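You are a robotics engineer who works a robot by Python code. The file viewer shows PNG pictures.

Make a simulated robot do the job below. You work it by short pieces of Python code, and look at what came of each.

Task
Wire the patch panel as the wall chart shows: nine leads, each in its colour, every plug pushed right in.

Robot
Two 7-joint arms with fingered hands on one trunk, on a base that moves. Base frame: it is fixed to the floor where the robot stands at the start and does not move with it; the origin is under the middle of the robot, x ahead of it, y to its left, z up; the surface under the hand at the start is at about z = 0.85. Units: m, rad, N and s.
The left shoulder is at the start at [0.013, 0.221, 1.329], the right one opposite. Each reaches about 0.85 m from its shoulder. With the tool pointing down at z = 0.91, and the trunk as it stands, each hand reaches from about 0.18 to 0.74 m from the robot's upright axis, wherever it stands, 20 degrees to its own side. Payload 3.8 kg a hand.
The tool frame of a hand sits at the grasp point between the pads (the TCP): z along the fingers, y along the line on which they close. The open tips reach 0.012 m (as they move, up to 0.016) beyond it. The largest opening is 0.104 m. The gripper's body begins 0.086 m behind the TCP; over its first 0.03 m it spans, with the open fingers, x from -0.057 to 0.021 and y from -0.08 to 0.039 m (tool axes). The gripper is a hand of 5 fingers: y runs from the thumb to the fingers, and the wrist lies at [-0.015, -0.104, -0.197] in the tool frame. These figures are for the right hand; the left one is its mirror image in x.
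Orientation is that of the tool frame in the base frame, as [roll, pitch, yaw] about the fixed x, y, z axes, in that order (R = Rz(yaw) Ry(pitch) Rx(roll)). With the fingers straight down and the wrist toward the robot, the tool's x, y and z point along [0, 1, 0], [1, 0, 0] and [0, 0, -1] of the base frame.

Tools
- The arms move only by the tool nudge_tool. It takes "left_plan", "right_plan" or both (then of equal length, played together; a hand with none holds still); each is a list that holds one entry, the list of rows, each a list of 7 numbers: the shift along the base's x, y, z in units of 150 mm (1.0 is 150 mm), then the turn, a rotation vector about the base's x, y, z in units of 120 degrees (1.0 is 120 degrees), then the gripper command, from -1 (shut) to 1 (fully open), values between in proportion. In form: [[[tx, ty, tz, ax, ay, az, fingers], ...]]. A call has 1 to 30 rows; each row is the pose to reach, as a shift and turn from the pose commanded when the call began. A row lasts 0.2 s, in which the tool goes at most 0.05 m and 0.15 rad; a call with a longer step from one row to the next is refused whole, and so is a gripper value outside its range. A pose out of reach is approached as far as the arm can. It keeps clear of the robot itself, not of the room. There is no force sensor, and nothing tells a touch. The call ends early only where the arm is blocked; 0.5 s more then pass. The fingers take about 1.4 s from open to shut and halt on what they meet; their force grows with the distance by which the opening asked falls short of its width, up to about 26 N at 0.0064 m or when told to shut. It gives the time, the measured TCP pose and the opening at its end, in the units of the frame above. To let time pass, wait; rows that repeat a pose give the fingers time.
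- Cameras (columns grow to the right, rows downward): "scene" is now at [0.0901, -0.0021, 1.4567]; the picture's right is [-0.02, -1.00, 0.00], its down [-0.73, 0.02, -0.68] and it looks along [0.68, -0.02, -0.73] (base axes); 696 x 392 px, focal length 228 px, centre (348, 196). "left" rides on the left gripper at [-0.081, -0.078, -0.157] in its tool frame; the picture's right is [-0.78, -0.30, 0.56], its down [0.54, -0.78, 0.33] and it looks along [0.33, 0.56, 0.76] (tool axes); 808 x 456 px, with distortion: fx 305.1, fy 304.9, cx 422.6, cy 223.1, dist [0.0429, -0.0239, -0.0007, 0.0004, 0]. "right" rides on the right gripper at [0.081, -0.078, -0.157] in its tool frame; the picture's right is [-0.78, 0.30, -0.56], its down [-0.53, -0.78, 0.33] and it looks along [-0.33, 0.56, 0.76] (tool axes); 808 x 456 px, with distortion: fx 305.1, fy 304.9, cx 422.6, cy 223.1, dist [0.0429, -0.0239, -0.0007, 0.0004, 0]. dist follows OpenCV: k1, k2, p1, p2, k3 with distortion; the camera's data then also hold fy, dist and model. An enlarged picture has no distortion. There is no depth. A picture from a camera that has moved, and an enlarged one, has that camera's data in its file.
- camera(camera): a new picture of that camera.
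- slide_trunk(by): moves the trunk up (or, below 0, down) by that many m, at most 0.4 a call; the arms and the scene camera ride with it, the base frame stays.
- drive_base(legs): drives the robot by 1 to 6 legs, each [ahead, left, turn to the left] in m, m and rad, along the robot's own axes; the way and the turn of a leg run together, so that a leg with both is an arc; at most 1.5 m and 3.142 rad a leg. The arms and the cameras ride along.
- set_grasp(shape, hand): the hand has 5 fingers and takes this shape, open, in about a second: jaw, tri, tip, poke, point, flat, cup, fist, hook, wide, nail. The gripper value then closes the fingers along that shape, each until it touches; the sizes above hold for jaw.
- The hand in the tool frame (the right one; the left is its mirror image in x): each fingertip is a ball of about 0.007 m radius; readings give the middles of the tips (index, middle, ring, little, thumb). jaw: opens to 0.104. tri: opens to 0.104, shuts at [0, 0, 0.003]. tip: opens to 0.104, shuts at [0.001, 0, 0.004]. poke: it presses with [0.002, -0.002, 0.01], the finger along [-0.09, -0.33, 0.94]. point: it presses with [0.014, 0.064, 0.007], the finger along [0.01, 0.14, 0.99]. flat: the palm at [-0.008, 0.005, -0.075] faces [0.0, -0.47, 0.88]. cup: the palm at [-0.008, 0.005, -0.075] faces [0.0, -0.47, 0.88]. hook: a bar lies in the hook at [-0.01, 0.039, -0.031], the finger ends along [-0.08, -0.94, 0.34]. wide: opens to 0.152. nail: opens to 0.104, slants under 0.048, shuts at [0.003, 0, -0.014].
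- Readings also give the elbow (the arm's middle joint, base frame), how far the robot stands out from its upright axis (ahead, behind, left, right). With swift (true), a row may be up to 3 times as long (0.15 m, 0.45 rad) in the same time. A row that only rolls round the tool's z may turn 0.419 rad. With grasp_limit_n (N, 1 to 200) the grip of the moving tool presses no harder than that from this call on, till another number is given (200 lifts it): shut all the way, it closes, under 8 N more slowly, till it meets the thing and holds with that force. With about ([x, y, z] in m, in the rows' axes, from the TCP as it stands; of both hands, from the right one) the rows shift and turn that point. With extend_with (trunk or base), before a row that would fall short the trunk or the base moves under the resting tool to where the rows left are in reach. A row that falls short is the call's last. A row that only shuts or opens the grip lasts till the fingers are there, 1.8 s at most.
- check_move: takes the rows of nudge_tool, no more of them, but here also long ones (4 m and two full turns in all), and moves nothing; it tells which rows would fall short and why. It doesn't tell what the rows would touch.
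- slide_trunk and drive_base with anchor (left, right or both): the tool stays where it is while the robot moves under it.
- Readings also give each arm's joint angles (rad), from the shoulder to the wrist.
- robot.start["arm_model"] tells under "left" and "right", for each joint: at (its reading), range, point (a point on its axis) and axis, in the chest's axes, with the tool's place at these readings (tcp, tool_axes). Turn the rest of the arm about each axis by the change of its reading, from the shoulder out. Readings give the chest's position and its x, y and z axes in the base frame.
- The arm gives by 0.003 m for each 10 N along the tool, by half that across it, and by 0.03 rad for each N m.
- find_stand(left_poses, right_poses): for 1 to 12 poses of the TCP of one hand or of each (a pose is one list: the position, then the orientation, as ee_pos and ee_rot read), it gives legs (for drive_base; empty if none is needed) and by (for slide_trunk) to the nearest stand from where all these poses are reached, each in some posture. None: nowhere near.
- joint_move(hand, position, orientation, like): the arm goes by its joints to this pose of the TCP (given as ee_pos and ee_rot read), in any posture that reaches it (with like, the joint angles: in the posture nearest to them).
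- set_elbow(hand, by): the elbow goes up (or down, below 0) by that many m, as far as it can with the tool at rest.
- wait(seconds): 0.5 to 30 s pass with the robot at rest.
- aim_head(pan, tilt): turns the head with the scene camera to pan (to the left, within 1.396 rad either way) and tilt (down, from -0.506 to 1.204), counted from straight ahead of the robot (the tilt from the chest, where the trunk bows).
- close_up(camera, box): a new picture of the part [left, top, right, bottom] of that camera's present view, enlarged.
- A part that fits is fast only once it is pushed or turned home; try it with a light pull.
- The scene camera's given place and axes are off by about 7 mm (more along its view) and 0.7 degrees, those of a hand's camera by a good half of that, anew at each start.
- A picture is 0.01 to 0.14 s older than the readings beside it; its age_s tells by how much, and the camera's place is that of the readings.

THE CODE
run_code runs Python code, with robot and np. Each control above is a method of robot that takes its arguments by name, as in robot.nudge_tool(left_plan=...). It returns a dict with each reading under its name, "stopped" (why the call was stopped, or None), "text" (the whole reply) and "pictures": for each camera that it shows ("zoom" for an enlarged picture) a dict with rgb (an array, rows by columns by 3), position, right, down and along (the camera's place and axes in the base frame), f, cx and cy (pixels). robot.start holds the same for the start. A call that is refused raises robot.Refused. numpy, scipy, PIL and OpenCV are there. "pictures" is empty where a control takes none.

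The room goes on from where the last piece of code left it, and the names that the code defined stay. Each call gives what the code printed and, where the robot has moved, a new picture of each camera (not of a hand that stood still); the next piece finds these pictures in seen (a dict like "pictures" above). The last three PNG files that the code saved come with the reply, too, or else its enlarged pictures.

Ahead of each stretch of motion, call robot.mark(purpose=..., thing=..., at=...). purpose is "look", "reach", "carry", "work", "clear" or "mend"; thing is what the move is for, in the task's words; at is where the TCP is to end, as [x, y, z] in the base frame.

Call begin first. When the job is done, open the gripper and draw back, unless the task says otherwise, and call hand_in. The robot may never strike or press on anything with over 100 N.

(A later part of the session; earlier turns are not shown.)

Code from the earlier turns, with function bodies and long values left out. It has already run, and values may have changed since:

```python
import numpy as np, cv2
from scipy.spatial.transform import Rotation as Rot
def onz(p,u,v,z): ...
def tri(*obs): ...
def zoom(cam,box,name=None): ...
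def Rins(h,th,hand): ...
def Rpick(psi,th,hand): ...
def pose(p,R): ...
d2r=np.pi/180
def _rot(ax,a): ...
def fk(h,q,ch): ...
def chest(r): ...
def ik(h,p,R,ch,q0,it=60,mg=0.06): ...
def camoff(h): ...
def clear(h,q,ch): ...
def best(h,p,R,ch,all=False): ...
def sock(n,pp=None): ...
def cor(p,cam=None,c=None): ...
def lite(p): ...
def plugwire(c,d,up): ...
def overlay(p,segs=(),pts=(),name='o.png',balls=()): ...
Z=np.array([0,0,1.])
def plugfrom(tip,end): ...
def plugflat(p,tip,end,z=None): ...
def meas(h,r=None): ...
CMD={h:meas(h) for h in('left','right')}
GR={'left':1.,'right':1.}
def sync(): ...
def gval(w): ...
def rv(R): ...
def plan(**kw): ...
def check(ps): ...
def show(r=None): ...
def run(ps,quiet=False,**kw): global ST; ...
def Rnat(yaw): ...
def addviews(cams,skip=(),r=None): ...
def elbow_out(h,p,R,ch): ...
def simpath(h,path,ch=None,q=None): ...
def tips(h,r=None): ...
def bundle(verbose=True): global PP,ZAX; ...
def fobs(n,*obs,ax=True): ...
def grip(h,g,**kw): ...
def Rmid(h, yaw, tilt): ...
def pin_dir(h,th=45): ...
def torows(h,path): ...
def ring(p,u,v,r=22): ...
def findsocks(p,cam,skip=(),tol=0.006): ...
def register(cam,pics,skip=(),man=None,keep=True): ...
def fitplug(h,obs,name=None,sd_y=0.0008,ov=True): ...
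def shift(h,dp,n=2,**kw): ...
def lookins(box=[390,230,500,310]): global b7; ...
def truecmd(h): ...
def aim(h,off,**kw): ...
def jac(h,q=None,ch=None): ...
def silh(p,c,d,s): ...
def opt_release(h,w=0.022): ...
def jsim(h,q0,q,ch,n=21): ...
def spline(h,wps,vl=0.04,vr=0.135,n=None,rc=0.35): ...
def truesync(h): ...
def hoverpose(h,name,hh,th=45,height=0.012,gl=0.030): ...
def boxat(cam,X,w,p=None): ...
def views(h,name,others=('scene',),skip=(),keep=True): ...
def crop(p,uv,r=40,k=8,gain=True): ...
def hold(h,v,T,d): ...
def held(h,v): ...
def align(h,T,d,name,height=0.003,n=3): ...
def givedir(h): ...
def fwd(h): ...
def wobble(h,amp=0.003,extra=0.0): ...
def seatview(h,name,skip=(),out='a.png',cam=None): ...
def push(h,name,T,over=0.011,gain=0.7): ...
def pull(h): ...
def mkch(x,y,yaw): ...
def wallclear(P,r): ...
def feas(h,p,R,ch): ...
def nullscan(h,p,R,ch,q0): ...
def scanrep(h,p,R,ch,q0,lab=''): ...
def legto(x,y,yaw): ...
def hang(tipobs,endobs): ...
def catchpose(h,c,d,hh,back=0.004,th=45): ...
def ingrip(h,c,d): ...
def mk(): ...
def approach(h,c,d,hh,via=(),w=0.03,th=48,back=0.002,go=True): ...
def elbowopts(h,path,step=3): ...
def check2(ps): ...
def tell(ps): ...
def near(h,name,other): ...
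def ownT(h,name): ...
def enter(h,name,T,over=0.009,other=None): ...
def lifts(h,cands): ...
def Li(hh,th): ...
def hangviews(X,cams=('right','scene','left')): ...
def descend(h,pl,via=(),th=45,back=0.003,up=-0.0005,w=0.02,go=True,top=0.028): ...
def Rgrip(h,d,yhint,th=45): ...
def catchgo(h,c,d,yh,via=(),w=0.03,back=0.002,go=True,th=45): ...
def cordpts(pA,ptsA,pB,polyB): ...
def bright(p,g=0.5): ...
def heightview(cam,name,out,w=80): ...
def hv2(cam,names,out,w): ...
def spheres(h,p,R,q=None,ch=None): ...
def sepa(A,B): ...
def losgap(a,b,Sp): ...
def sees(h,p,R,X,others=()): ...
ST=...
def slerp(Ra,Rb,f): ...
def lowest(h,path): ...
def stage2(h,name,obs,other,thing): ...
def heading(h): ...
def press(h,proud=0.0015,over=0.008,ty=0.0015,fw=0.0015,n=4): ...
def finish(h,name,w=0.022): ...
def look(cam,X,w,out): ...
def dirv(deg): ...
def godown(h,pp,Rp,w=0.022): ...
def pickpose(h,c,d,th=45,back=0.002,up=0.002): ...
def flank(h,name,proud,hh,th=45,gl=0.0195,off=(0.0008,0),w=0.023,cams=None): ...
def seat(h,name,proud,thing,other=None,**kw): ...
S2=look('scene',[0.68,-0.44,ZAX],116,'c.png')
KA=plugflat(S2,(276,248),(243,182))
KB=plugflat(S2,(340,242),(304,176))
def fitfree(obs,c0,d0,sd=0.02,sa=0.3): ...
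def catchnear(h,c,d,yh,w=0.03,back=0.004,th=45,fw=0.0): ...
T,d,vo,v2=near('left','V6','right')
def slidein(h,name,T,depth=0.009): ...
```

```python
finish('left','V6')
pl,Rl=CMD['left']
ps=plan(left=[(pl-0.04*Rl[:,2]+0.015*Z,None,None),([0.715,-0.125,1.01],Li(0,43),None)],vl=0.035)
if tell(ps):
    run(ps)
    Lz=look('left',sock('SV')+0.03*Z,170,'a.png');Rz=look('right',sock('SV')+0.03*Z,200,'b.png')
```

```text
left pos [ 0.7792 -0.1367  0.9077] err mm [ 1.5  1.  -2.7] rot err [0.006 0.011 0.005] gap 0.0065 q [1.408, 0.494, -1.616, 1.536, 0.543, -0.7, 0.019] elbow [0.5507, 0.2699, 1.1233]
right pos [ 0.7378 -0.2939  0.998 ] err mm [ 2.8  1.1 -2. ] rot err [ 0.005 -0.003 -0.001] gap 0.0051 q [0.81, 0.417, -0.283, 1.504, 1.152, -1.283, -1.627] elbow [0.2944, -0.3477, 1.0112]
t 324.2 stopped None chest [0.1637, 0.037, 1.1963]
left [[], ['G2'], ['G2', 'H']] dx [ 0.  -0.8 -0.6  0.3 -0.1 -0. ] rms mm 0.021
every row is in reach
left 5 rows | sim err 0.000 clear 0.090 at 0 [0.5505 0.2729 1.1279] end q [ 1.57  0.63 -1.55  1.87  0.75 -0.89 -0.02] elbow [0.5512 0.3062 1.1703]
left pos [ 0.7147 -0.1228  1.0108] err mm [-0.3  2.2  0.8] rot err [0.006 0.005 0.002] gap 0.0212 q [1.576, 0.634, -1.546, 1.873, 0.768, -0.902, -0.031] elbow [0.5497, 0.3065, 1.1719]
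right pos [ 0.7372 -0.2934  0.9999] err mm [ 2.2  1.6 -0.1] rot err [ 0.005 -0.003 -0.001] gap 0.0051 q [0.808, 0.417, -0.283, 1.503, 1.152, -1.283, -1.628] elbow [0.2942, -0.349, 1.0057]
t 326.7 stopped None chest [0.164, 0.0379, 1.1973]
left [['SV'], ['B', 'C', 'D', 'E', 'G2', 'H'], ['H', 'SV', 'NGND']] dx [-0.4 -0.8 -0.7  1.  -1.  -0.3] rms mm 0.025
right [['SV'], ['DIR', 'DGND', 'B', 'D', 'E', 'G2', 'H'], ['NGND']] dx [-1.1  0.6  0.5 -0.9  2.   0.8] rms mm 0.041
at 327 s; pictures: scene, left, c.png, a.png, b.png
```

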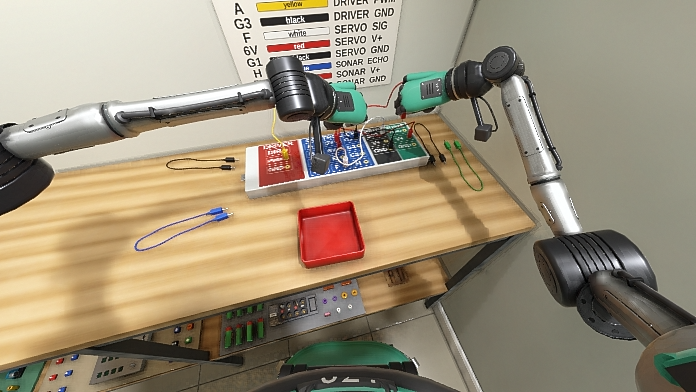

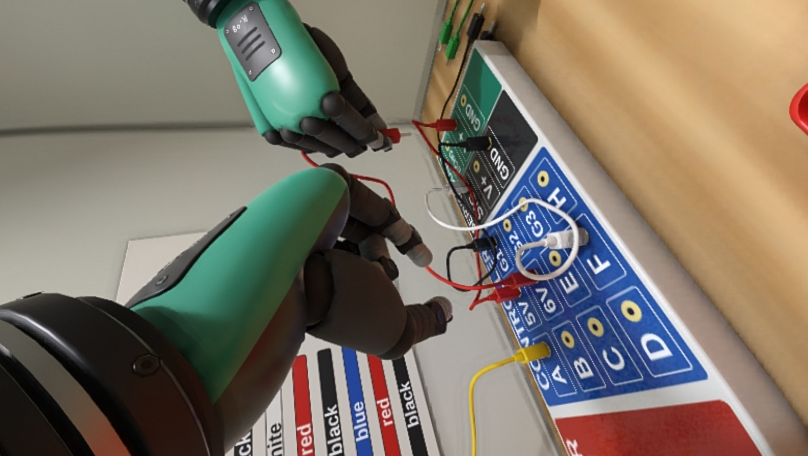

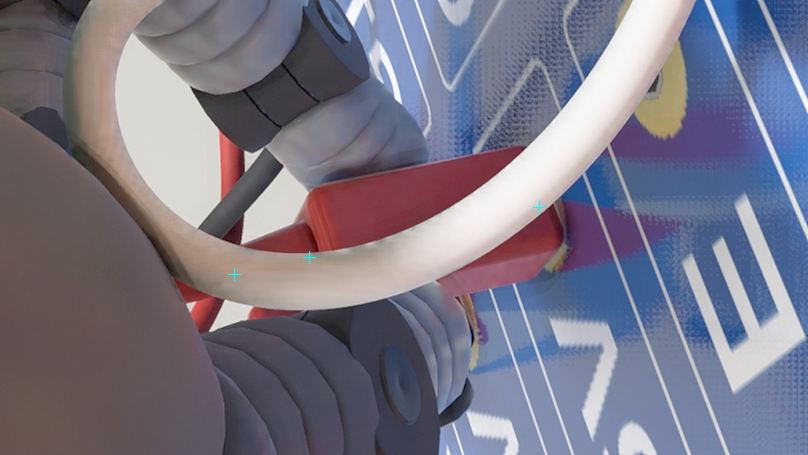

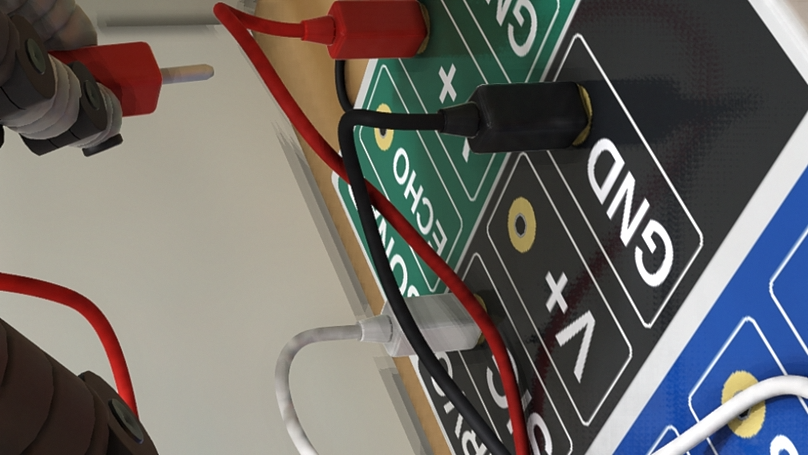

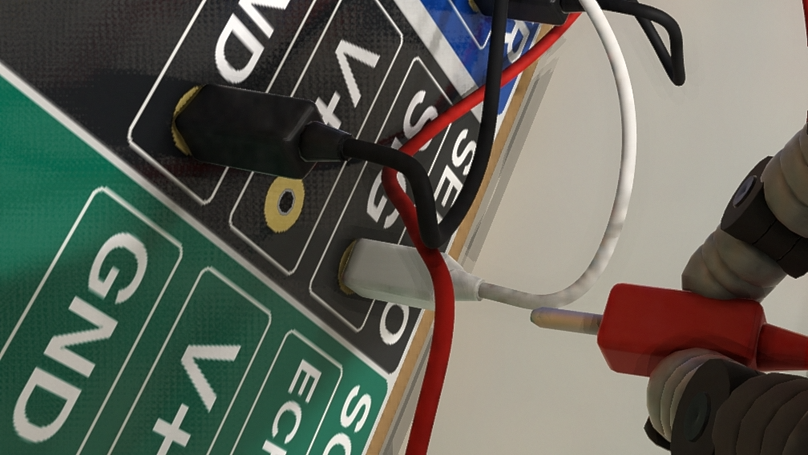

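```python
print('SV',sock('SV'))
blk=cordpts(Lz,[(440,122),(380,118),(348,122),(350,165),(368,220),(390,285),(430,355),(490,440)],Rz,[(345,147),(400,160),(422,190),(430,235),(438,245),(462,205),(485,150),(495,70),(500,0)])
red=cordpts(Lz,[(270,75),(330,155),(365,190),(400,222),(460,290),(500,355),(520,440)],Rz,[(418,454),(435,380),(445,300),(432,250),(405,210),(390,180),(410,145),(460,110),(520,65),(575,15)])
T,d=fitplug('right',[(Rz,0,(531,316)),(Rz,.040,(762,343)),(Rz,None,(600,324)),(Lz,0,(214,71)),(Lz,None,(162,76))],name='SV',ov=False);hold('right',Rz,T,d)
```

```text
SV [ 0.7717 -0.2781  0.8858]
(440, 122) [[0.7371, -0.2761, 0.9198]]
(380, 118) [[0.7371, -0.2783, 0.9335]]
(348, 122) [[0.743, -0.2847, 0.9373], [0.7241, -0.2615, 0.9505]]
(350, 165) [[0.7557, -0.2851, 0.9335], [0.739, -0.2659, 0.9446]]
(368, 220) [[0.7683, -0.28, 0.9274], [0.7605, -0.2716, 0.933], [0.7529, -0.2637, 0.9376]]
(390, 285) [[0.7799, -0.2697, 0.9223], [0.7701, -0.2603, 0.9286]]
(430, 355) [[0.8072, -0.2699, 0.9034], [0.7812, -0.2475, 0.9204]]
(490, 440) [[0.827, -0.2552, 0.8853], [0.7882, -0.2262, 0.9115]]
(270, 75) [[0.7485, -0.3093, 0.9468]]
(330, 155) [[0.7577, -0.2912, 0.9358], [0.7264, -0.2546, 0.9563]]
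(365, 190) [[0.7626, -0.284, 0.9283], [0.7378, -0.2565, 0.945]]
(400, 222) [[0.7682, -0.2784, 0.9198], [0.7492, -0.2584, 0.933]]
(460, 290) [[0.7817, -0.2676, 0.904], [0.772, -0.2585, 0.911]]
(500, 355) [[0.7984, -0.2598, 0.8908]]
(520, 440) [[0.8275, -0.2542, 0.8766], [0.81, -0.2413, 0.8888]]
tip [ 0.7394 -0.2992  0.9651] dir [ 0.0021 -0.0822 -0.9966] tilt deg 4.7 | tool tip [ 0.0224 -0.0055  0.0267] dir [ 0.694  -0.0859  0.7149] grip from tip 0.0321 off 0.0004 -0.0005 res [-0.1 -0.3 -0.   0.2  0.  -0.1  0.4 -0.2 -2.2  0.6 -0.1  0. ]
offset mm [-32.38 -21.08  79.32]
at 327 s; pictures: none, as the robot has not moved
```

```python
def tipto(h,T,d,targets,yaw=0,**kw):
    """path that stands the held plug upright (plus a yaw) and takes its tip through the targets"""
    ax=np.cross(d,-Z);Rc=Rot.from_rotvec(ax/max(np.linalg.norm(ax),1e-9)*np.arccos(min(1,-d[2]))).as_matrix();Rc=Rot.from_euler('z',yaw*d2r).as_matrix()@Rc
    p,R=meas(h);truesync(h)
    return plan(**{h:[(np.array(t)+Rc@(p-T),Rc@CMD[h][1],None) for t in targets]},**kw)
side=np.array([0.780,-0.296,0.8858])
ps=tipto('right',T,d,[side+0.075*Z,side+0.03*Z,side+0.007*Z],yaw=5,vl=0.022)
if tell(ps):
    robot.mark(purpose='carry',thing='red plug to SERVO V+, past the cords',at=list(map(float,ps['right'][-1][0])))
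    run(ps)
    T,d,vo,v2=near('right','SV','left')
```

```text
every row is in reach
right 7 rows | sim err 0.000 clear 0.072 at 5 [ 0.3261 -0.3266  1.0193] end q [ 0.89  0.3  -0.29  1.09  1.27 -1.22 -1.96] elbow [ 0.325  -0.3251  1.017 ]
left pos [ 0.7151 -0.123   1.0103] err mm [0.1 2.  0.3] rot err [0.006 0.006 0.004] gap 0.0212 q [1.576, 0.632, -1.548, 1.869, 0.77, -0.902, -0.031] elbow [0.5497, 0.3065, 1.1719]
right pos [ 0.7771 -0.2931  0.9294] err mm [-0.6  0.2  1.5] rot err [ 0.001 -0.001 -0.004] gap 0.0051 q [0.88, 0.305, -0.288, 1.11, 1.265, -1.215, -1.95] elbow [0.3244, -0.3254, 1.0174]
t 328.6 stopped None chest [0.1641, 0.0379, 1.1973]
right [[], ['E', 'G2', 'H'], ['NGND']] dx [-0.3  1.  -0.5 -1.8  0.7 -0.1] rms mm 0.032
left [[], ['B', 'C', 'D', 'E', 'G2', 'H']] dx [-0.5 -0.8 -0.8  1.1  0.2 -0.2] rms mm 0.022
offset [  7.96 -16.9    8.17] dir [ 0.0013 -0.0055 -1.    ]
at 329 s; pictures: scene, right, a.png, b.png
```

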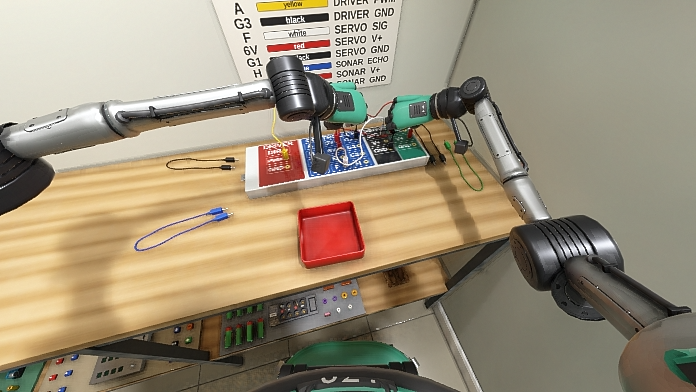

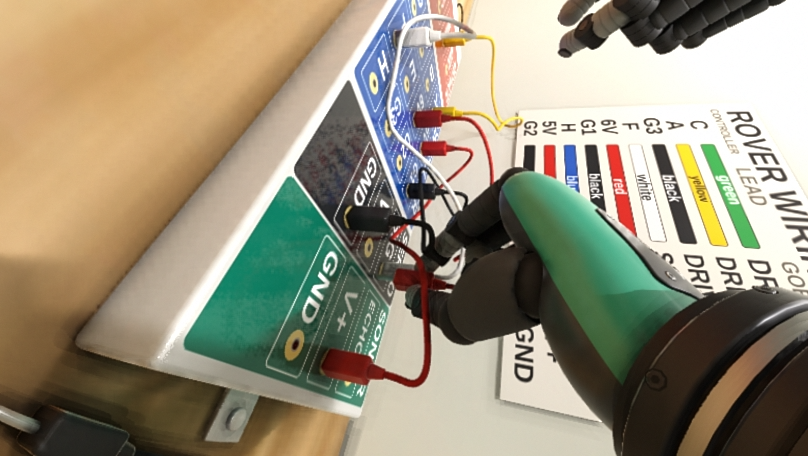

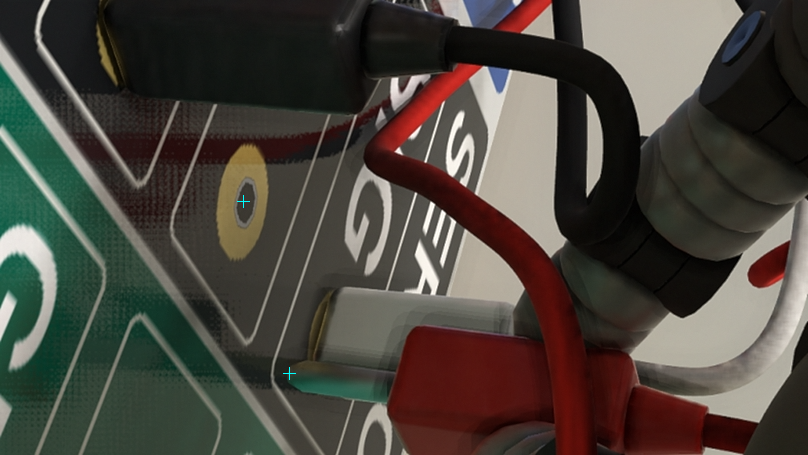

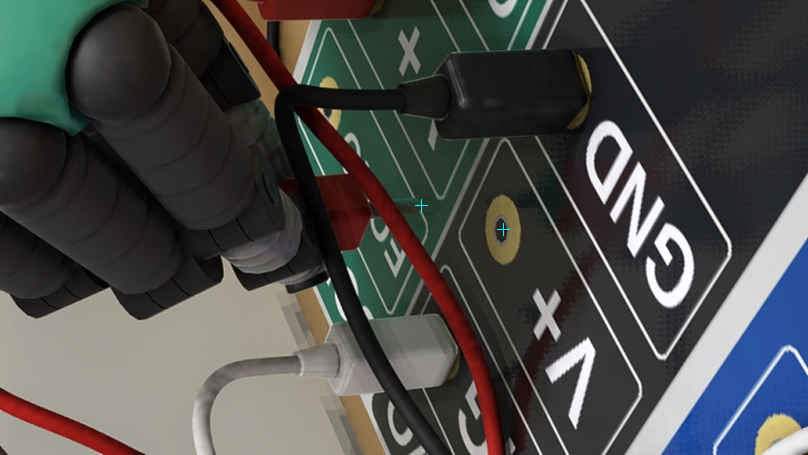

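```python
robot.mark(purpose='work',thing='red plug into SERVO V+',at=list(map(float,sock('SV')+0.02*Z)))
ps=tipto('right',T,d,[(T+sock('SV'))/2*np.array([1,1,0])+Z*(0.8858+0.004),sock('SV')+0.003*Z],vl=0.008)
run(ps)
T,d,vo,v2=near('right','SV','left')
```

```text
left pos [ 0.7152 -0.123   1.0103] err mm [0.2 2.  0.3] rot err [0.006 0.006 0.004] gap 0.0212 q [1.576, 0.632, -1.548, 1.869, 0.77, -0.902, -0.031] elbow [0.5497, 0.3065, 1.1719]
right pos [ 0.7685 -0.2768  0.9226] err mm [-0.7 -0.4 -1.6] rot err [ 0.004 -0.006 -0.007] gap 0.0051 q [0.826, 0.304, -0.293, 1.19, 1.253, -1.197, -1.908] elbow [0.3142, -0.3226, 1.0025]
t 329.8 stopped None chest [0.1642, 0.0379, 1.1973]
right [[], ['D', 'E', 'G2', 'H'], ['NGND']] dx [ 0.1  0.7  1.  -1.1  1.2  0.7] rms mm 0.019
left [[], ['B', 'C', 'D', 'E', 'G2', 'H']] dx [-0.5 -0.8 -0.7  0.9  0.1 -0.2] rms mm 0.031
offset [ 0.54 -0.92  3.46] dir [ 0.0027  0.0022 -1.    ]
at 330 s; pictures: scene, right, a.png, b.png
```

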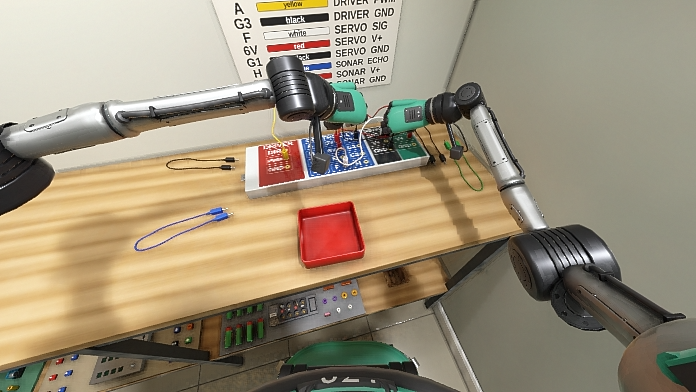

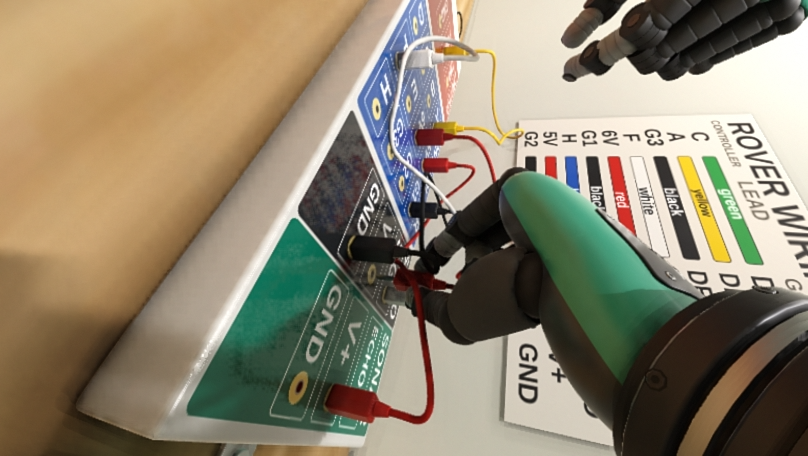

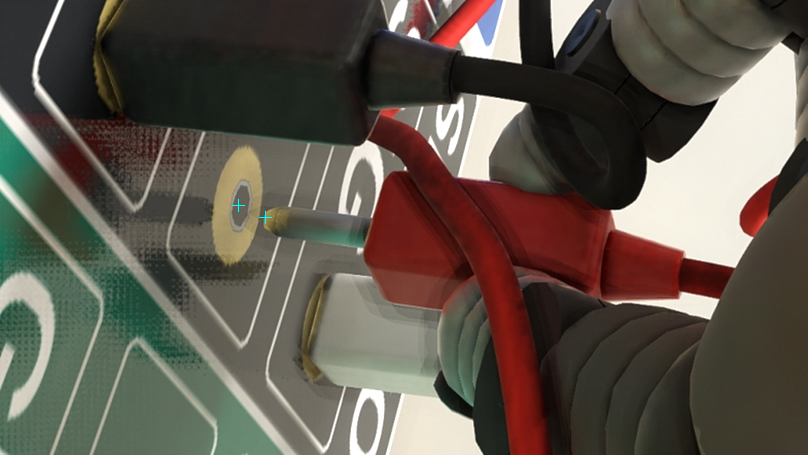

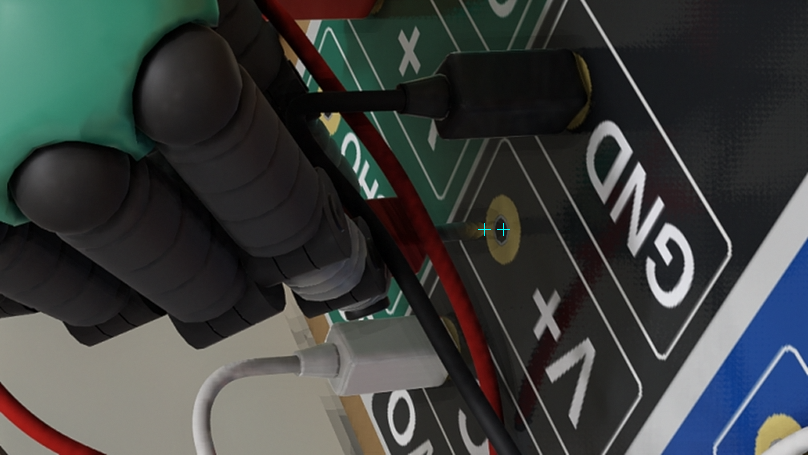

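```python
def push(h,name,T,over=0.009,gain=0.7,fw=0.001,ty=0.0018):
    e=T-sock(name);p0,R_=CMD[h];p0=p0.copy();g=givedir(h);lat=-gain*np.array([e[0],e[1],0])
    p1=p0+lat-(e[2]+0.002)*Z
    seat_=p0+lat-(e[2]+0.0145)*Z
    end=seat_-over*g-ty*R_[:,1]-0.0015*Z+fw*heading(h)
    path=[(p0+lat*0.8-0.4*(e[2]+0.002)*Z,R_,-1),(p1,R_,-1)]+[(p1+(end-p1)*f,R_,-1) for f in(0.2,0.4,0.6,0.8,1)]
    print('give',g);return run({h:path})
truesync('right');push('right','SV',T);print(ST['right_fingertips'][0],ST['right_fingertips'][4])
va=heightview('right','SV','a.png',135);vb=heightview('left','SV','b.png',90)
```

```text
give [0.165 0.032 1.   ]
left pos [ 0.7144 -0.1222  1.0109] err mm [-0.6  2.8  0.9] rot err [0.008 0.004 0.004] gap 0.0212 q [1.576, 0.634, -1.548, 1.871, 0.768, -0.902, -0.031] elbow [0.5497, 0.3065, 1.1719]
right pos [ 0.768  -0.276   0.9052] err mm [0.  1.7 9.5] rot err [ 0.009 -0.012 -0.004] gap 0.005 q [0.805, 0.295, -0.288, 1.152, 1.269, -1.173, -1.963] elbow [0.3111, -0.3182, 1.0004]
t 331.5 stopped None chest [0.1628, 0.0377, 1.1975]
[0.0017, 0.0089, 0.0041] [-0.0017, -0.0123, 0.0027]
right [[], ['E', 'H'], ['NGND']] dx [-0.3  0.2  1.1 -0.2 -0.5 -0.5] rms mm 0.008
left [[], ['B', 'C', 'D', 'E', 'G2', 'H'], ['G2', 'H', 'NGND']] dx [-0.   0.8  0.5 -0.8  1.  -0.9] rms mm 0.052
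at 332 s; pictures: scene, right, a.png, b.png
```

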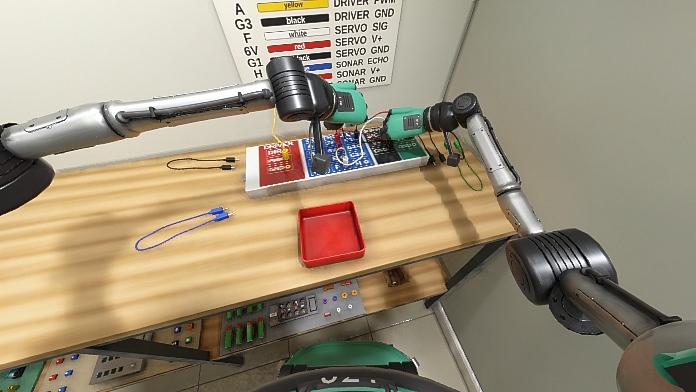

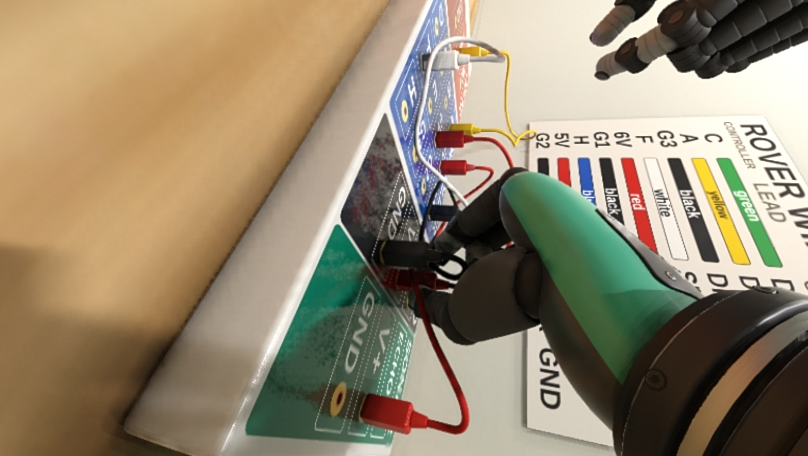

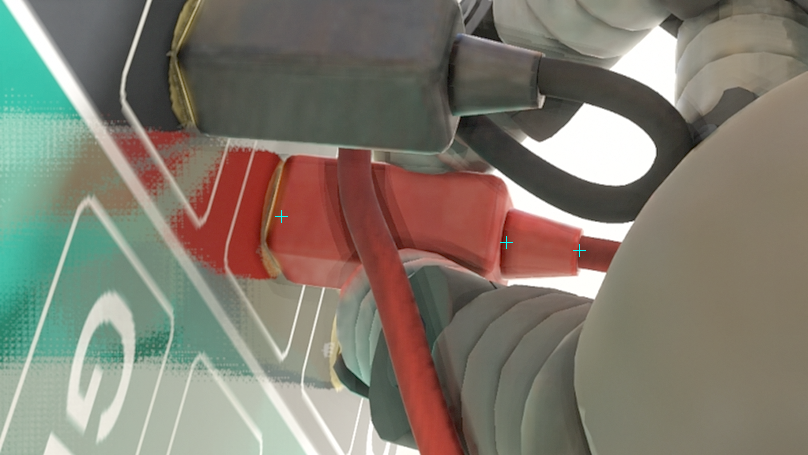

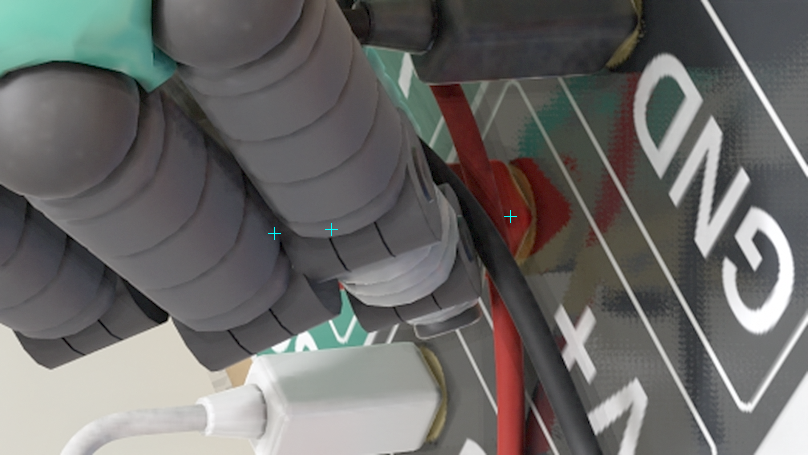

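```python
finish('right','SV',w=0.02)
pr,Rr=CMD['right'];ch=chest(ST)
KBr=(KB[0],-KB[1])
for th in(50,60,72):
    pp,Rp=pickpose('right',*KBr,th=th,back=0.0,up=0.001)
    Rn=Rmid('right',-10,30)
    wr=[(pr-0.04*Rr[:,2]+0.015*Z,None,None),([0.70,-0.33,1.03],Rn,None),(pp+0.07*Z,Rp,None),(pp+0.04*Z,Rp,None),(pp,Rp,None)]
    path=spline('right',wr);o=simpath('right',path)
    print(th,len(path),'q',o[-1][0].round(2),o[-1][3].round(3),'clear %.3f err %.3f'%(min(x[2] for x in o),max(x[1] for x in o)))
    print([round(x[2],3) for x in o[::2]])
    for q in nullscan('right',pp,Rp,ch,o[-1][0])[::4]: print('   ',q.round(2),fk('right',q,ch)[2][3].round(3),round(clear('right',q,ch),3))
```

```text
left pos [ 0.7157 -0.1241  1.0096] err mm [ 0.7  0.9 -0.4] rot err [0.006 0.008 0.003] gap 0.0212 q [1.576, 0.634, -1.546, 1.871, 0.77, -0.904, -0.031] elbow [0.5497, 0.3065, 1.1719]
right pos [ 0.7675 -0.276   0.907 ] err mm [-0.4 -0.2 -3.6] rot err [ 0.007  0.003 -0.004] gap 0.005 q [0.812, 0.297, -0.293, 1.166, 1.257, -1.185, -1.934] elbow [0.3142, -0.319, 1.0026]
t 332.4 stopped None chest [0.1652, 0.0375, 1.1964]
right [[], ['E', 'H'], ['NGND']] dx [-1.3  0.5  0.8 -0.6 -0.7 -0.8] rms mm 0.02
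50 28 q [ 0.44 -0.32  0.24  1.58 -0.87 -1.05  1.54] [ 0.28  -0.139  0.94 ] clear -0.012 err 0.000
[np.float64(0.087), np.float64(0.085), np.float64(0.09), np.float64(0.096), np.float64(0.081), np.float64(0.056), np.float64(0.026), np.float64(0.006), np.float64(-0.006), np.float64(-0.012), np.float64(-0.011), np.float64(-0.005), np.float64(0.007), np.float64(-0.001)]
    [ 0.44 -0.32  0.24  1.58 -0.87 -1.05  1.54] [ 0.28  -0.139  0.94 ] -0.005
    [ 0.41 -0.06 -0.01  1.58 -0.69 -1.22  1.73] [ 0.256 -0.203  0.925] -0.007
    [ 0.44  0.2  -0.25  1.58 -0.48 -1.35  1.94] [ 0.242 -0.272  0.933] 0.053
    [ 0.54  0.44 -0.5   1.58 -0.27 -1.44  2.15] [ 0.239 -0.332  0.96 ] 0.091
    [ 0.7   0.62 -0.79  1.58 -0.06 -1.47  2.36] [ 0.245 -0.378  1.   ] 0.052
    [ 0.91  0.74 -1.11  1.58  0.12 -1.46  2.54] [ 0.258 -0.408  1.044] 0.023
    [ 1.16  0.8  -1.44  1.58  0.29 -1.43  2.7 ] [ 0.273 -0.423  1.087] 0.009
    [ 1.41  0.79 -1.79  1.58  0.44 -1.37  2.86] [ 0.292 -0.427  1.131] 0.006
60 28 q [ 0.55 -0.32  0.26  1.49 -0.91 -1.21  1.44] [ 0.306 -0.147  0.956] clear -0.001 err 0.000
[np.float64(0.087), np.float64(0.085), np.float64(0.09), np.float64(0.096), np.float64(0.081), np.float64(0.056), np.float64(0.027), np.float64(0.008), np.float64(0.001), np.float64(-0.0), np.float64(0.005), np.float64(0.016), np.float64(0.032), np.float64(0.025)]
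    [ 0.55 -0.32  0.26  1.49 -0.91 -1.21  1.44] [ 0.306 -0.147  0.956] 0.021
    [ 0.52 -0.08  0.01  1.49 -0.68 -1.37  1.6 ] [ 0.285 -0.207  0.94 ] 0.02
    [ 0.55  0.17 -0.24  1.49 -0.44 -1.49  1.79] [ 0.272 -0.27   0.946] 0.043
    [ 0.64  0.39 -0.49  1.49 -0.2  -1.56  1.99] [ 0.267 -0.327  0.971] 0.099
    [ 0.78  0.57 -0.78  1.49  0.04 -1.58  2.19] [ 0.269 -0.371  1.008] 0.061
    [ 0.98  0.69 -1.09  1.49  0.25 -1.55  2.37] [ 0.278 -0.4    1.051] 0.032
    [ 1.21  0.74 -1.42  1.49  0.44 -1.49  2.52] [ 0.291 -0.416  1.094] 0.017
    [ 1.45  0.74 -1.76  1.49  0.62 -1.41  2.66] [ 0.306 -0.42   1.138] 0.014
    [ 1.69  0.67 -2.1   1.49  0.79 -1.3   2.79] [ 0.325 -0.411  1.183] 0.024
    [ 1.88  0.54 -2.42  1.49  0.98 -1.16  2.92] [ 0.347 -0.388  1.228] 0.048
72 28 q [ 0.71 -0.31  0.3   1.33 -0.97 -1.38  1.35] [ 0.338 -0.161  0.98 ] clear 0.009 err 0.000
[np.float64(0.087), np.float64(0.085), np.float64(0.09), np.float64(0.096), np.float64(0.081), np.float64(0.056), np.float64(0.026), np.float64(0.011), np.float64(0.009), np.float64(0.014), np.float64(0.024), np.float64(0.04), np.float64(0.06), np.float64(0.057)]
    [ 0.71 -0.31  0.3   1.33 -0.97 -1.38  1.35] [ 0.338 -0.161  0.98 ] 0.053
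    [ 0.67 -0.09  0.03  1.33 -0.71 -1.53  1.48] [ 0.321 -0.213  0.965] 0.053
    [ 0.69  0.12 -0.23  1.33 -0.44 -1.63  1.64] [ 0.308 -0.268  0.969] 0.057
    [ 0.77  0.32 -0.49  1.33 -0.15 -1.69  1.83] [ 0.302 -0.318  0.989] 0.08
    [ 0.9   0.48 -0.78  1.33  0.12 -1.69  2.01] [ 0.302 -0.358  1.021] 0.076
    [ 1.07  0.59 -1.09  1.33  0.37 -1.65  2.17] [ 0.307 -0.385  1.06 ] 0.049
    [ 1.27  0.65 -1.41  1.33  0.6  -1.58  2.31] [ 0.316 -0.4    1.102] 0.035
    [ 1.49  0.65 -1.75  1.33  0.81 -1.48  2.43] [ 0.329 -0.403  1.145] 0.032
    [ 1.7   0.58 -2.08  1.33  1.02 -1.35  2.53] [ 0.344 -0.394  1.188] 0.042
    [ 1.88  0.46 -2.4   1.33  1.24 -1.19  2.61] [ 0.362 -0.371  1.229] 0.066
at 334 s; pictures: scene, right, c.png
```

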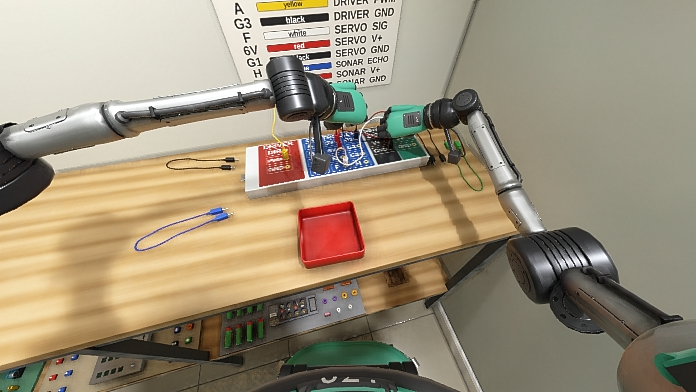

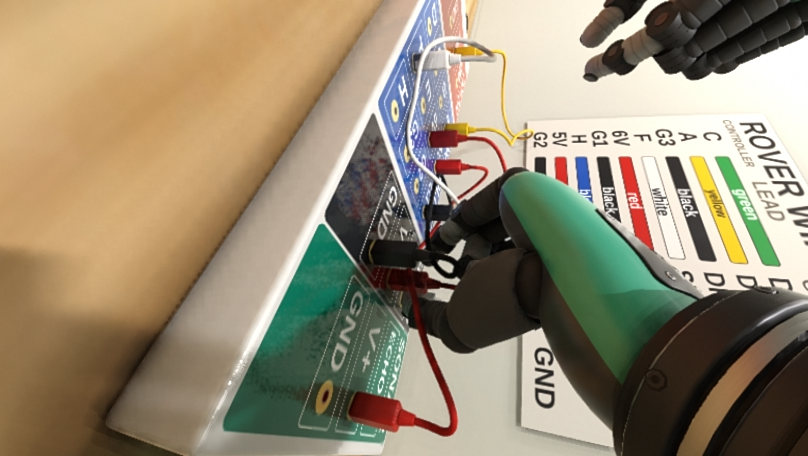

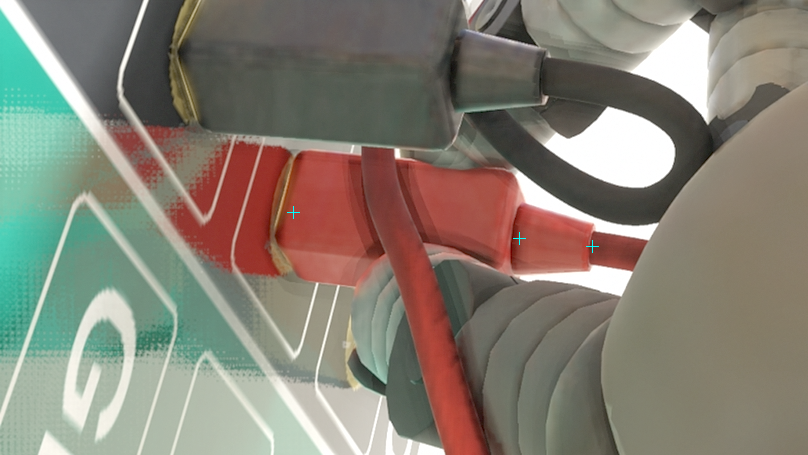

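```python
pp,Rp=pickpose('right',*KBr,th=68,back=0.0,up=0.001)
wr=[(pr-0.035*Rr[:,2]+0.025*Z,None,None),([0.705,-0.345,1.03],Rmid('right',-10,30),None),(pp+0.075*Z,Rp,None),(pp+0.045*Z,Rp,None)]
path=spline('right',wr);elbowopts('right',path+[(pp,Rp,0)],step=1)
LS=spheres('left',*CMD['left'],np.array(ST['left_joint angles']))
print(len(path),[round(float(sepa(spheres('right',p,R),LS)),3) for p,R,_ in path[::2]]);print(lowest('right',path+[(pp,Rp,0)]))
print([round(float((s[:,1]-s[:,3]+0.49+0.062*s[:,0]).min()),3) for s in [spheres('right',p,R) for p,R,_ in path[::2]]])
```

```text
by 0.015 [ 0.92 -0.31  0.64] 0.073 -> [ 0.328  -0.155   0.9716] 0.012 0.0
by 0.008 [ 0.89 -0.28  0.57] 0.073 -> [ 0.328  -0.155   0.9716] 0.012 0.0
by 0.002 [ 0.86 -0.23  0.49] 0.073 -> [ 0.328  -0.155   0.9716] 0.012 0.0
by -0.003 [ 0.84 -0.19  0.42] 0.073 -> [ 0.328  -0.155   0.9716] 0.012 0.0
by -0.008 [ 0.82 -0.15  0.35] 0.073 -> [ 0.328  -0.155   0.9716] 0.012 0.0
by -0.011 [ 0.81 -0.1   0.28] 0.073 -> [ 0.328  -0.155   0.9716] 0.012 0.0
by -0.014 [ 0.8  -0.05  0.21] 0.073 -> [ 0.328  -0.155   0.9716] 0.012 0.0
by -0.015 [ 0.79 -0.    0.14] 0.073 -> [ 0.328  -0.155   0.9716] 0.012 0.0
by -0.016 [0.78 0.05 0.07] 0.073 -> [ 0.328  -0.155   0.9716] 0.012 0.0
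by -0.016 [ 0.78  0.1  -0.  ] 0.073 -> [ 0.328  -0.155   0.9716] 0.012 0.0
by -0.014 [ 0.78  0.15 -0.07] 0.073 -> [ 0.328  -0.155   0.9716] 0.012 0.0
by -0.011 [ 0.79  0.2  -0.15] 0.073 -> [ 0.328  -0.155   0.9716] 0.012 0.0
by -0.008 [ 0.8   0.25 -0.22] 0.073 -> [ 0.328  -0.155   0.9716] 0.012 0.0
by -0.003 [ 0.81  0.3  -0.29] 0.073 -> [ 0.328  -0.1551  0.9716] 0.013 0.0
by 0.002 [ 0.83  0.35 -0.37] 0.073 -> [ 0.3226 -0.1689  0.9657] 0.013 0.0
by 0.008 [ 0.85  0.39 -0.44] 0.073 -> [ 0.3165 -0.1865  0.9603] 0.014 0.0
by 0.015 [ 0.87  0.43 -0.52] 0.073 -> [ 0.3106 -0.2056  0.9567] 0.022 0.0
by 0.023 [ 0.9   0.47 -0.59] 0.073 -> [ 0.3051 -0.2259  0.9554] 0.03 0.0
by 0.030 [ 0.93  0.51 -0.67] 0.066 -> [ 0.3002 -0.2471  0.9566] 0.014 0.0
by 0.039 [ 0.96  0.54 -0.75] 0.059 -> [ 0.2961 -0.2687  0.9604] 0.001 0.0
by 0.047 [ 1.    0.57 -0.83] 0.052 -> [ 0.293 -0.29   0.967] -0.01 0.0
by 0.056 [ 1.04  0.6  -0.91] 0.046 -> [ 0.2909 -0.3105  0.9762] -0.018 0.0
by 0.064 [ 1.08  0.62 -0.99] 0.041 -> [ 0.2898 -0.3295  0.9875] -0.024 0.0
by 0.073 [ 1.12  0.64 -1.07] 0.036 -> [ 0.2899 -0.3466  1.0006] -0.028 0.0
by 0.082 [ 1.16  0.66 -1.15] 0.033 -> [ 0.2908 -0.3612  1.0147] -0.032 0.0
by 0.090 [ 1.2   0.67 -1.22] 0.029 -> [ 0.2922 -0.3721  1.0274] -0.034 0.0
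by 0.099 [ 1.25  0.68 -1.3 ] 0.027 -> [ 0.2937 -0.3796  1.0378] -0.035 0.0
by 0.107 [ 1.29  0.69 -1.38] 0.025 -> [ 0.3218 -0.1711  0.9649] -0.035 0.121
by 0.115 [ 1.33  0.7  -1.45] 0.023 -> [ 0.3218 -0.1711  0.9649] -0.035 0.121
27 [0.084, 0.08, 0.091, 0.103, 0.12, 0.106, 0.092, 0.079, 0.068, 0.07, 0.086, 0.096, 0.096, 0.099]
[0.031, 0.058, 0.069, 0.073, 0.078, 0.084, 0.089, 0.094, 0.099, 0.105, 0.111, 0.116, 0.122, 0.124, 0.118, 0.111, 0.103, 0.096, 0.088, 0.081, 0.074, 0.066, 0.059, 0.072, 0.066, 0.051, 0.031, -0.014]
[0.095, 0.092, 0.094, 0.101, 0.112, 0.124, 0.138, 0.128, 0.116, 0.106, 0.098, 0.089, 0.074, 0.069]
at 334 s; pictures: none, as the robot has not moved
```

```python
print('corner',onz(S2,238,190,0.8858),onz(S2,228,245,0.85))
ps={'right':[(p,R,gval(0.019)) for p,R,_ in path]}
if tell(ps):
    robot.mark(purpose='reach',thing='first plug of the second black lead',at=list(map(float,pp)))
    run(ps)
    Rz=look('right',KB[0],150,'a.png');overlay(Rz,plugwire(*KB,Z)+plugwire(*KA,Z),name='a.png')
    S=look('scene',sock('G2'),130,'b.png')
```

```text
corner [ 0.6763 -0.366   0.8858] [ 0.6751 -0.371   0.85  ]
every row is in reach
right 27 rows | sim err 0.000 clear 0.013 at 16 [ 0.2789 -0.2002  0.9362] end q [ 0.71 -0.34  0.28  1.46 -0.96 -1.41  1.3 ] elbow [ 0.3389 -0.1542  0.9816]
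left pos [ 0.7153 -0.1234  1.0113] err mm [0.3 1.6 1.3] rot err [0.006 0.008 0.003] gap 0.0212 q [1.574, 0.632, -1.548, 1.869, 0.766, -0.901, -0.031] elbow [0.5474, 0.3038, 1.1715]
right pos [ 0.6793 -0.4234  0.9062] err mm [-0.4 -0.1  0.1] rot err [ 0.    -0.002 -0.002] gap 0.0204 q [0.716, 0.213, -0.309, 1.449, -0.335, -1.71, 1.698] elbow [0.3015, -0.2908, 0.9758]
t 339.9 stopped None chest [0.1644, 0.0378, 1.1978]
right [[], [], ['ECHO', 'NGND']] dx [-1.7  0.7 -1.4 -1.  -1.1  0.7] rms mm 0.014
scene [['E', 'H', 'ECHO', 'NGND'], ['DGND', 'H', 'NGND'], ['E', 'H', 'ECHO', 'NGND']] dx [ 0.1  0.1 -0.6  0.4 -0.2 -0.1] rms mm 0.089
at 340 s; pictures: scene, right, a.png, b.png
```

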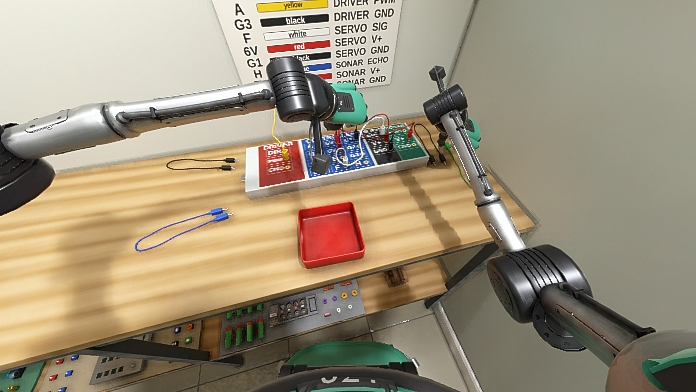

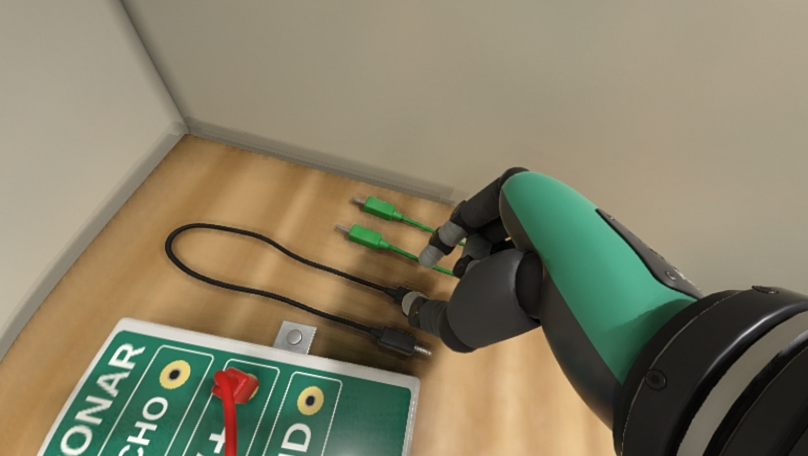

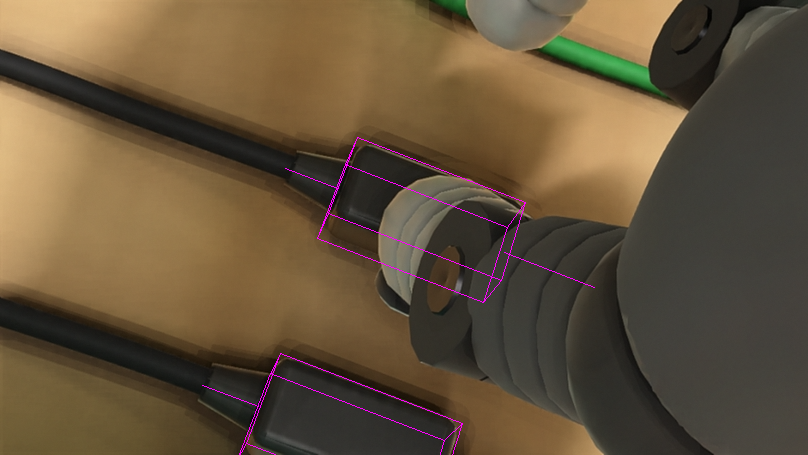

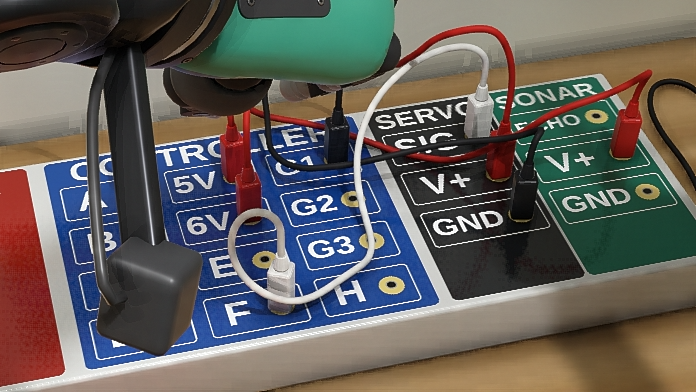

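```python
godown('right',pp,Rp,w=0.019);print(tips('right'))
v=cor(zoom('right',[350,230,485,330]),'right');overlay(bright(v,.7),plugwire(*KB,Z),balls=[(t,.007) for t in tips('right')],name='a.png')
_=ingrip('right',*KBr)
truesync('right');truesync('left');pr,Rr=CMD['right'];pl,Rl=CMD['left']
def Rhold(h,axis_world,yhint,th): return Rgrip(h,np.array(axis_world,float),np.array(yhint,float),th)
for yaw,tilt,tgt in((90,35,[0.63,-0.25,1.30]),(70,35,[0.63,-0.25,1.30]),(90,55,[0.63,-0.25,1.30]),(100,45,[0.65,-0.25,1.30]),(45,30,[0.62,-0.24,1.30])):
    b_=dirv(yaw);yh=np.cos(tilt*d2r)*dirv(yaw-90)+np.sin(tilt*d2r)*Z
    Rt=Rhold('right',b_,yh,68)
    wr=[(pr+0.06*Z,Rr,-1),([0.675,-0.39,1.08],slerp(Rr,Rt,0.35),None),([0.655,-0.35,1.24],slerp(Rr,Rt,0.8),None),(tgt,Rt,None)]
    path=spline('right',wr,vl=0.034);o=simpath('right',path)
    print(yaw,tilt,len(path),'q',o[-1][0].round(2),o[-1][3].round(2),'err %.3f'%max(x[1] for x in o),[round(float(x[2]),3) for x in o[::2]])
```

```text
left pos [ 0.7154 -0.1234  1.0114] err mm [0.4 1.6 1.4] rot err [0.006 0.008 0.003] gap 0.0212 q [1.574, 0.632, -1.548, 1.869, 0.766, -0.901, -0.031] elbow [0.5474, 0.3038, 1.1715]
right pos [ 0.6798 -0.425   0.8629] err mm [ 0.1 -1.7  1.8] rot err [ 0.001 -0.    -0.001] gap 0.0204 q [0.668, 0.204, -0.311, 1.381, -0.351, -1.613, 1.749] elbow [0.2951, -0.2864, 0.9686]
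t 341.2 stopped None chest [0.1645, 0.0379, 1.1977]
(array([ 0.6799, -0.4413,  0.8592]), array([ 0.6849, -0.4085,  0.861 ]))
plug centre from pinch: ahead 3.7, to index -1.1, below -1.5 mm
90 35 18 q [ 1.1   0.45 -0.08  1.98  0.98 -1.52  0.4 ] [ 0.33 -0.37  1.08] err 0.000 [0.053, 0.062, 0.084, 0.096, 0.079, 0.064, 0.052, 0.051, 0.059]
70 35 17 q [ 1.12  0.39 -0.2   2.13  0.56 -1.67  0.66] [ 0.34 -0.36  1.08] err 0.000 [0.053, 0.06, 0.077, 0.093, 0.087, 0.072, 0.063, 0.069, 0.077]
90 55 18 q [ 0.84  0.76 -0.14  2.15  1.03 -0.89  0.43] [ 0.24 -0.42  1.06] err 0.000 [0.053, 0.063, 0.088, 0.091, 0.069, 0.046, 0.023, 0.01, 0.007]
100 45 19 q [ 1.02  0.54 -0.1   1.89  1.24 -1.2   0.17] [ 0.3  -0.39  1.07] err 0.000 [0.053, 0.063, 0.086, 0.094, 0.075, 0.056, 0.04, 0.029, 0.034, 0.043]
45 30 17 q [ 1.48  0.56 -0.68  2.11  0.45 -1.95  1.23] [ 0.34 -0.39  1.17] err 0.000 [0.053, 0.062, 0.069, 0.078, 0.088, 0.093, 0.092, 0.065, 0.043]
at 341 s; pictures: scene, right, a.png
```

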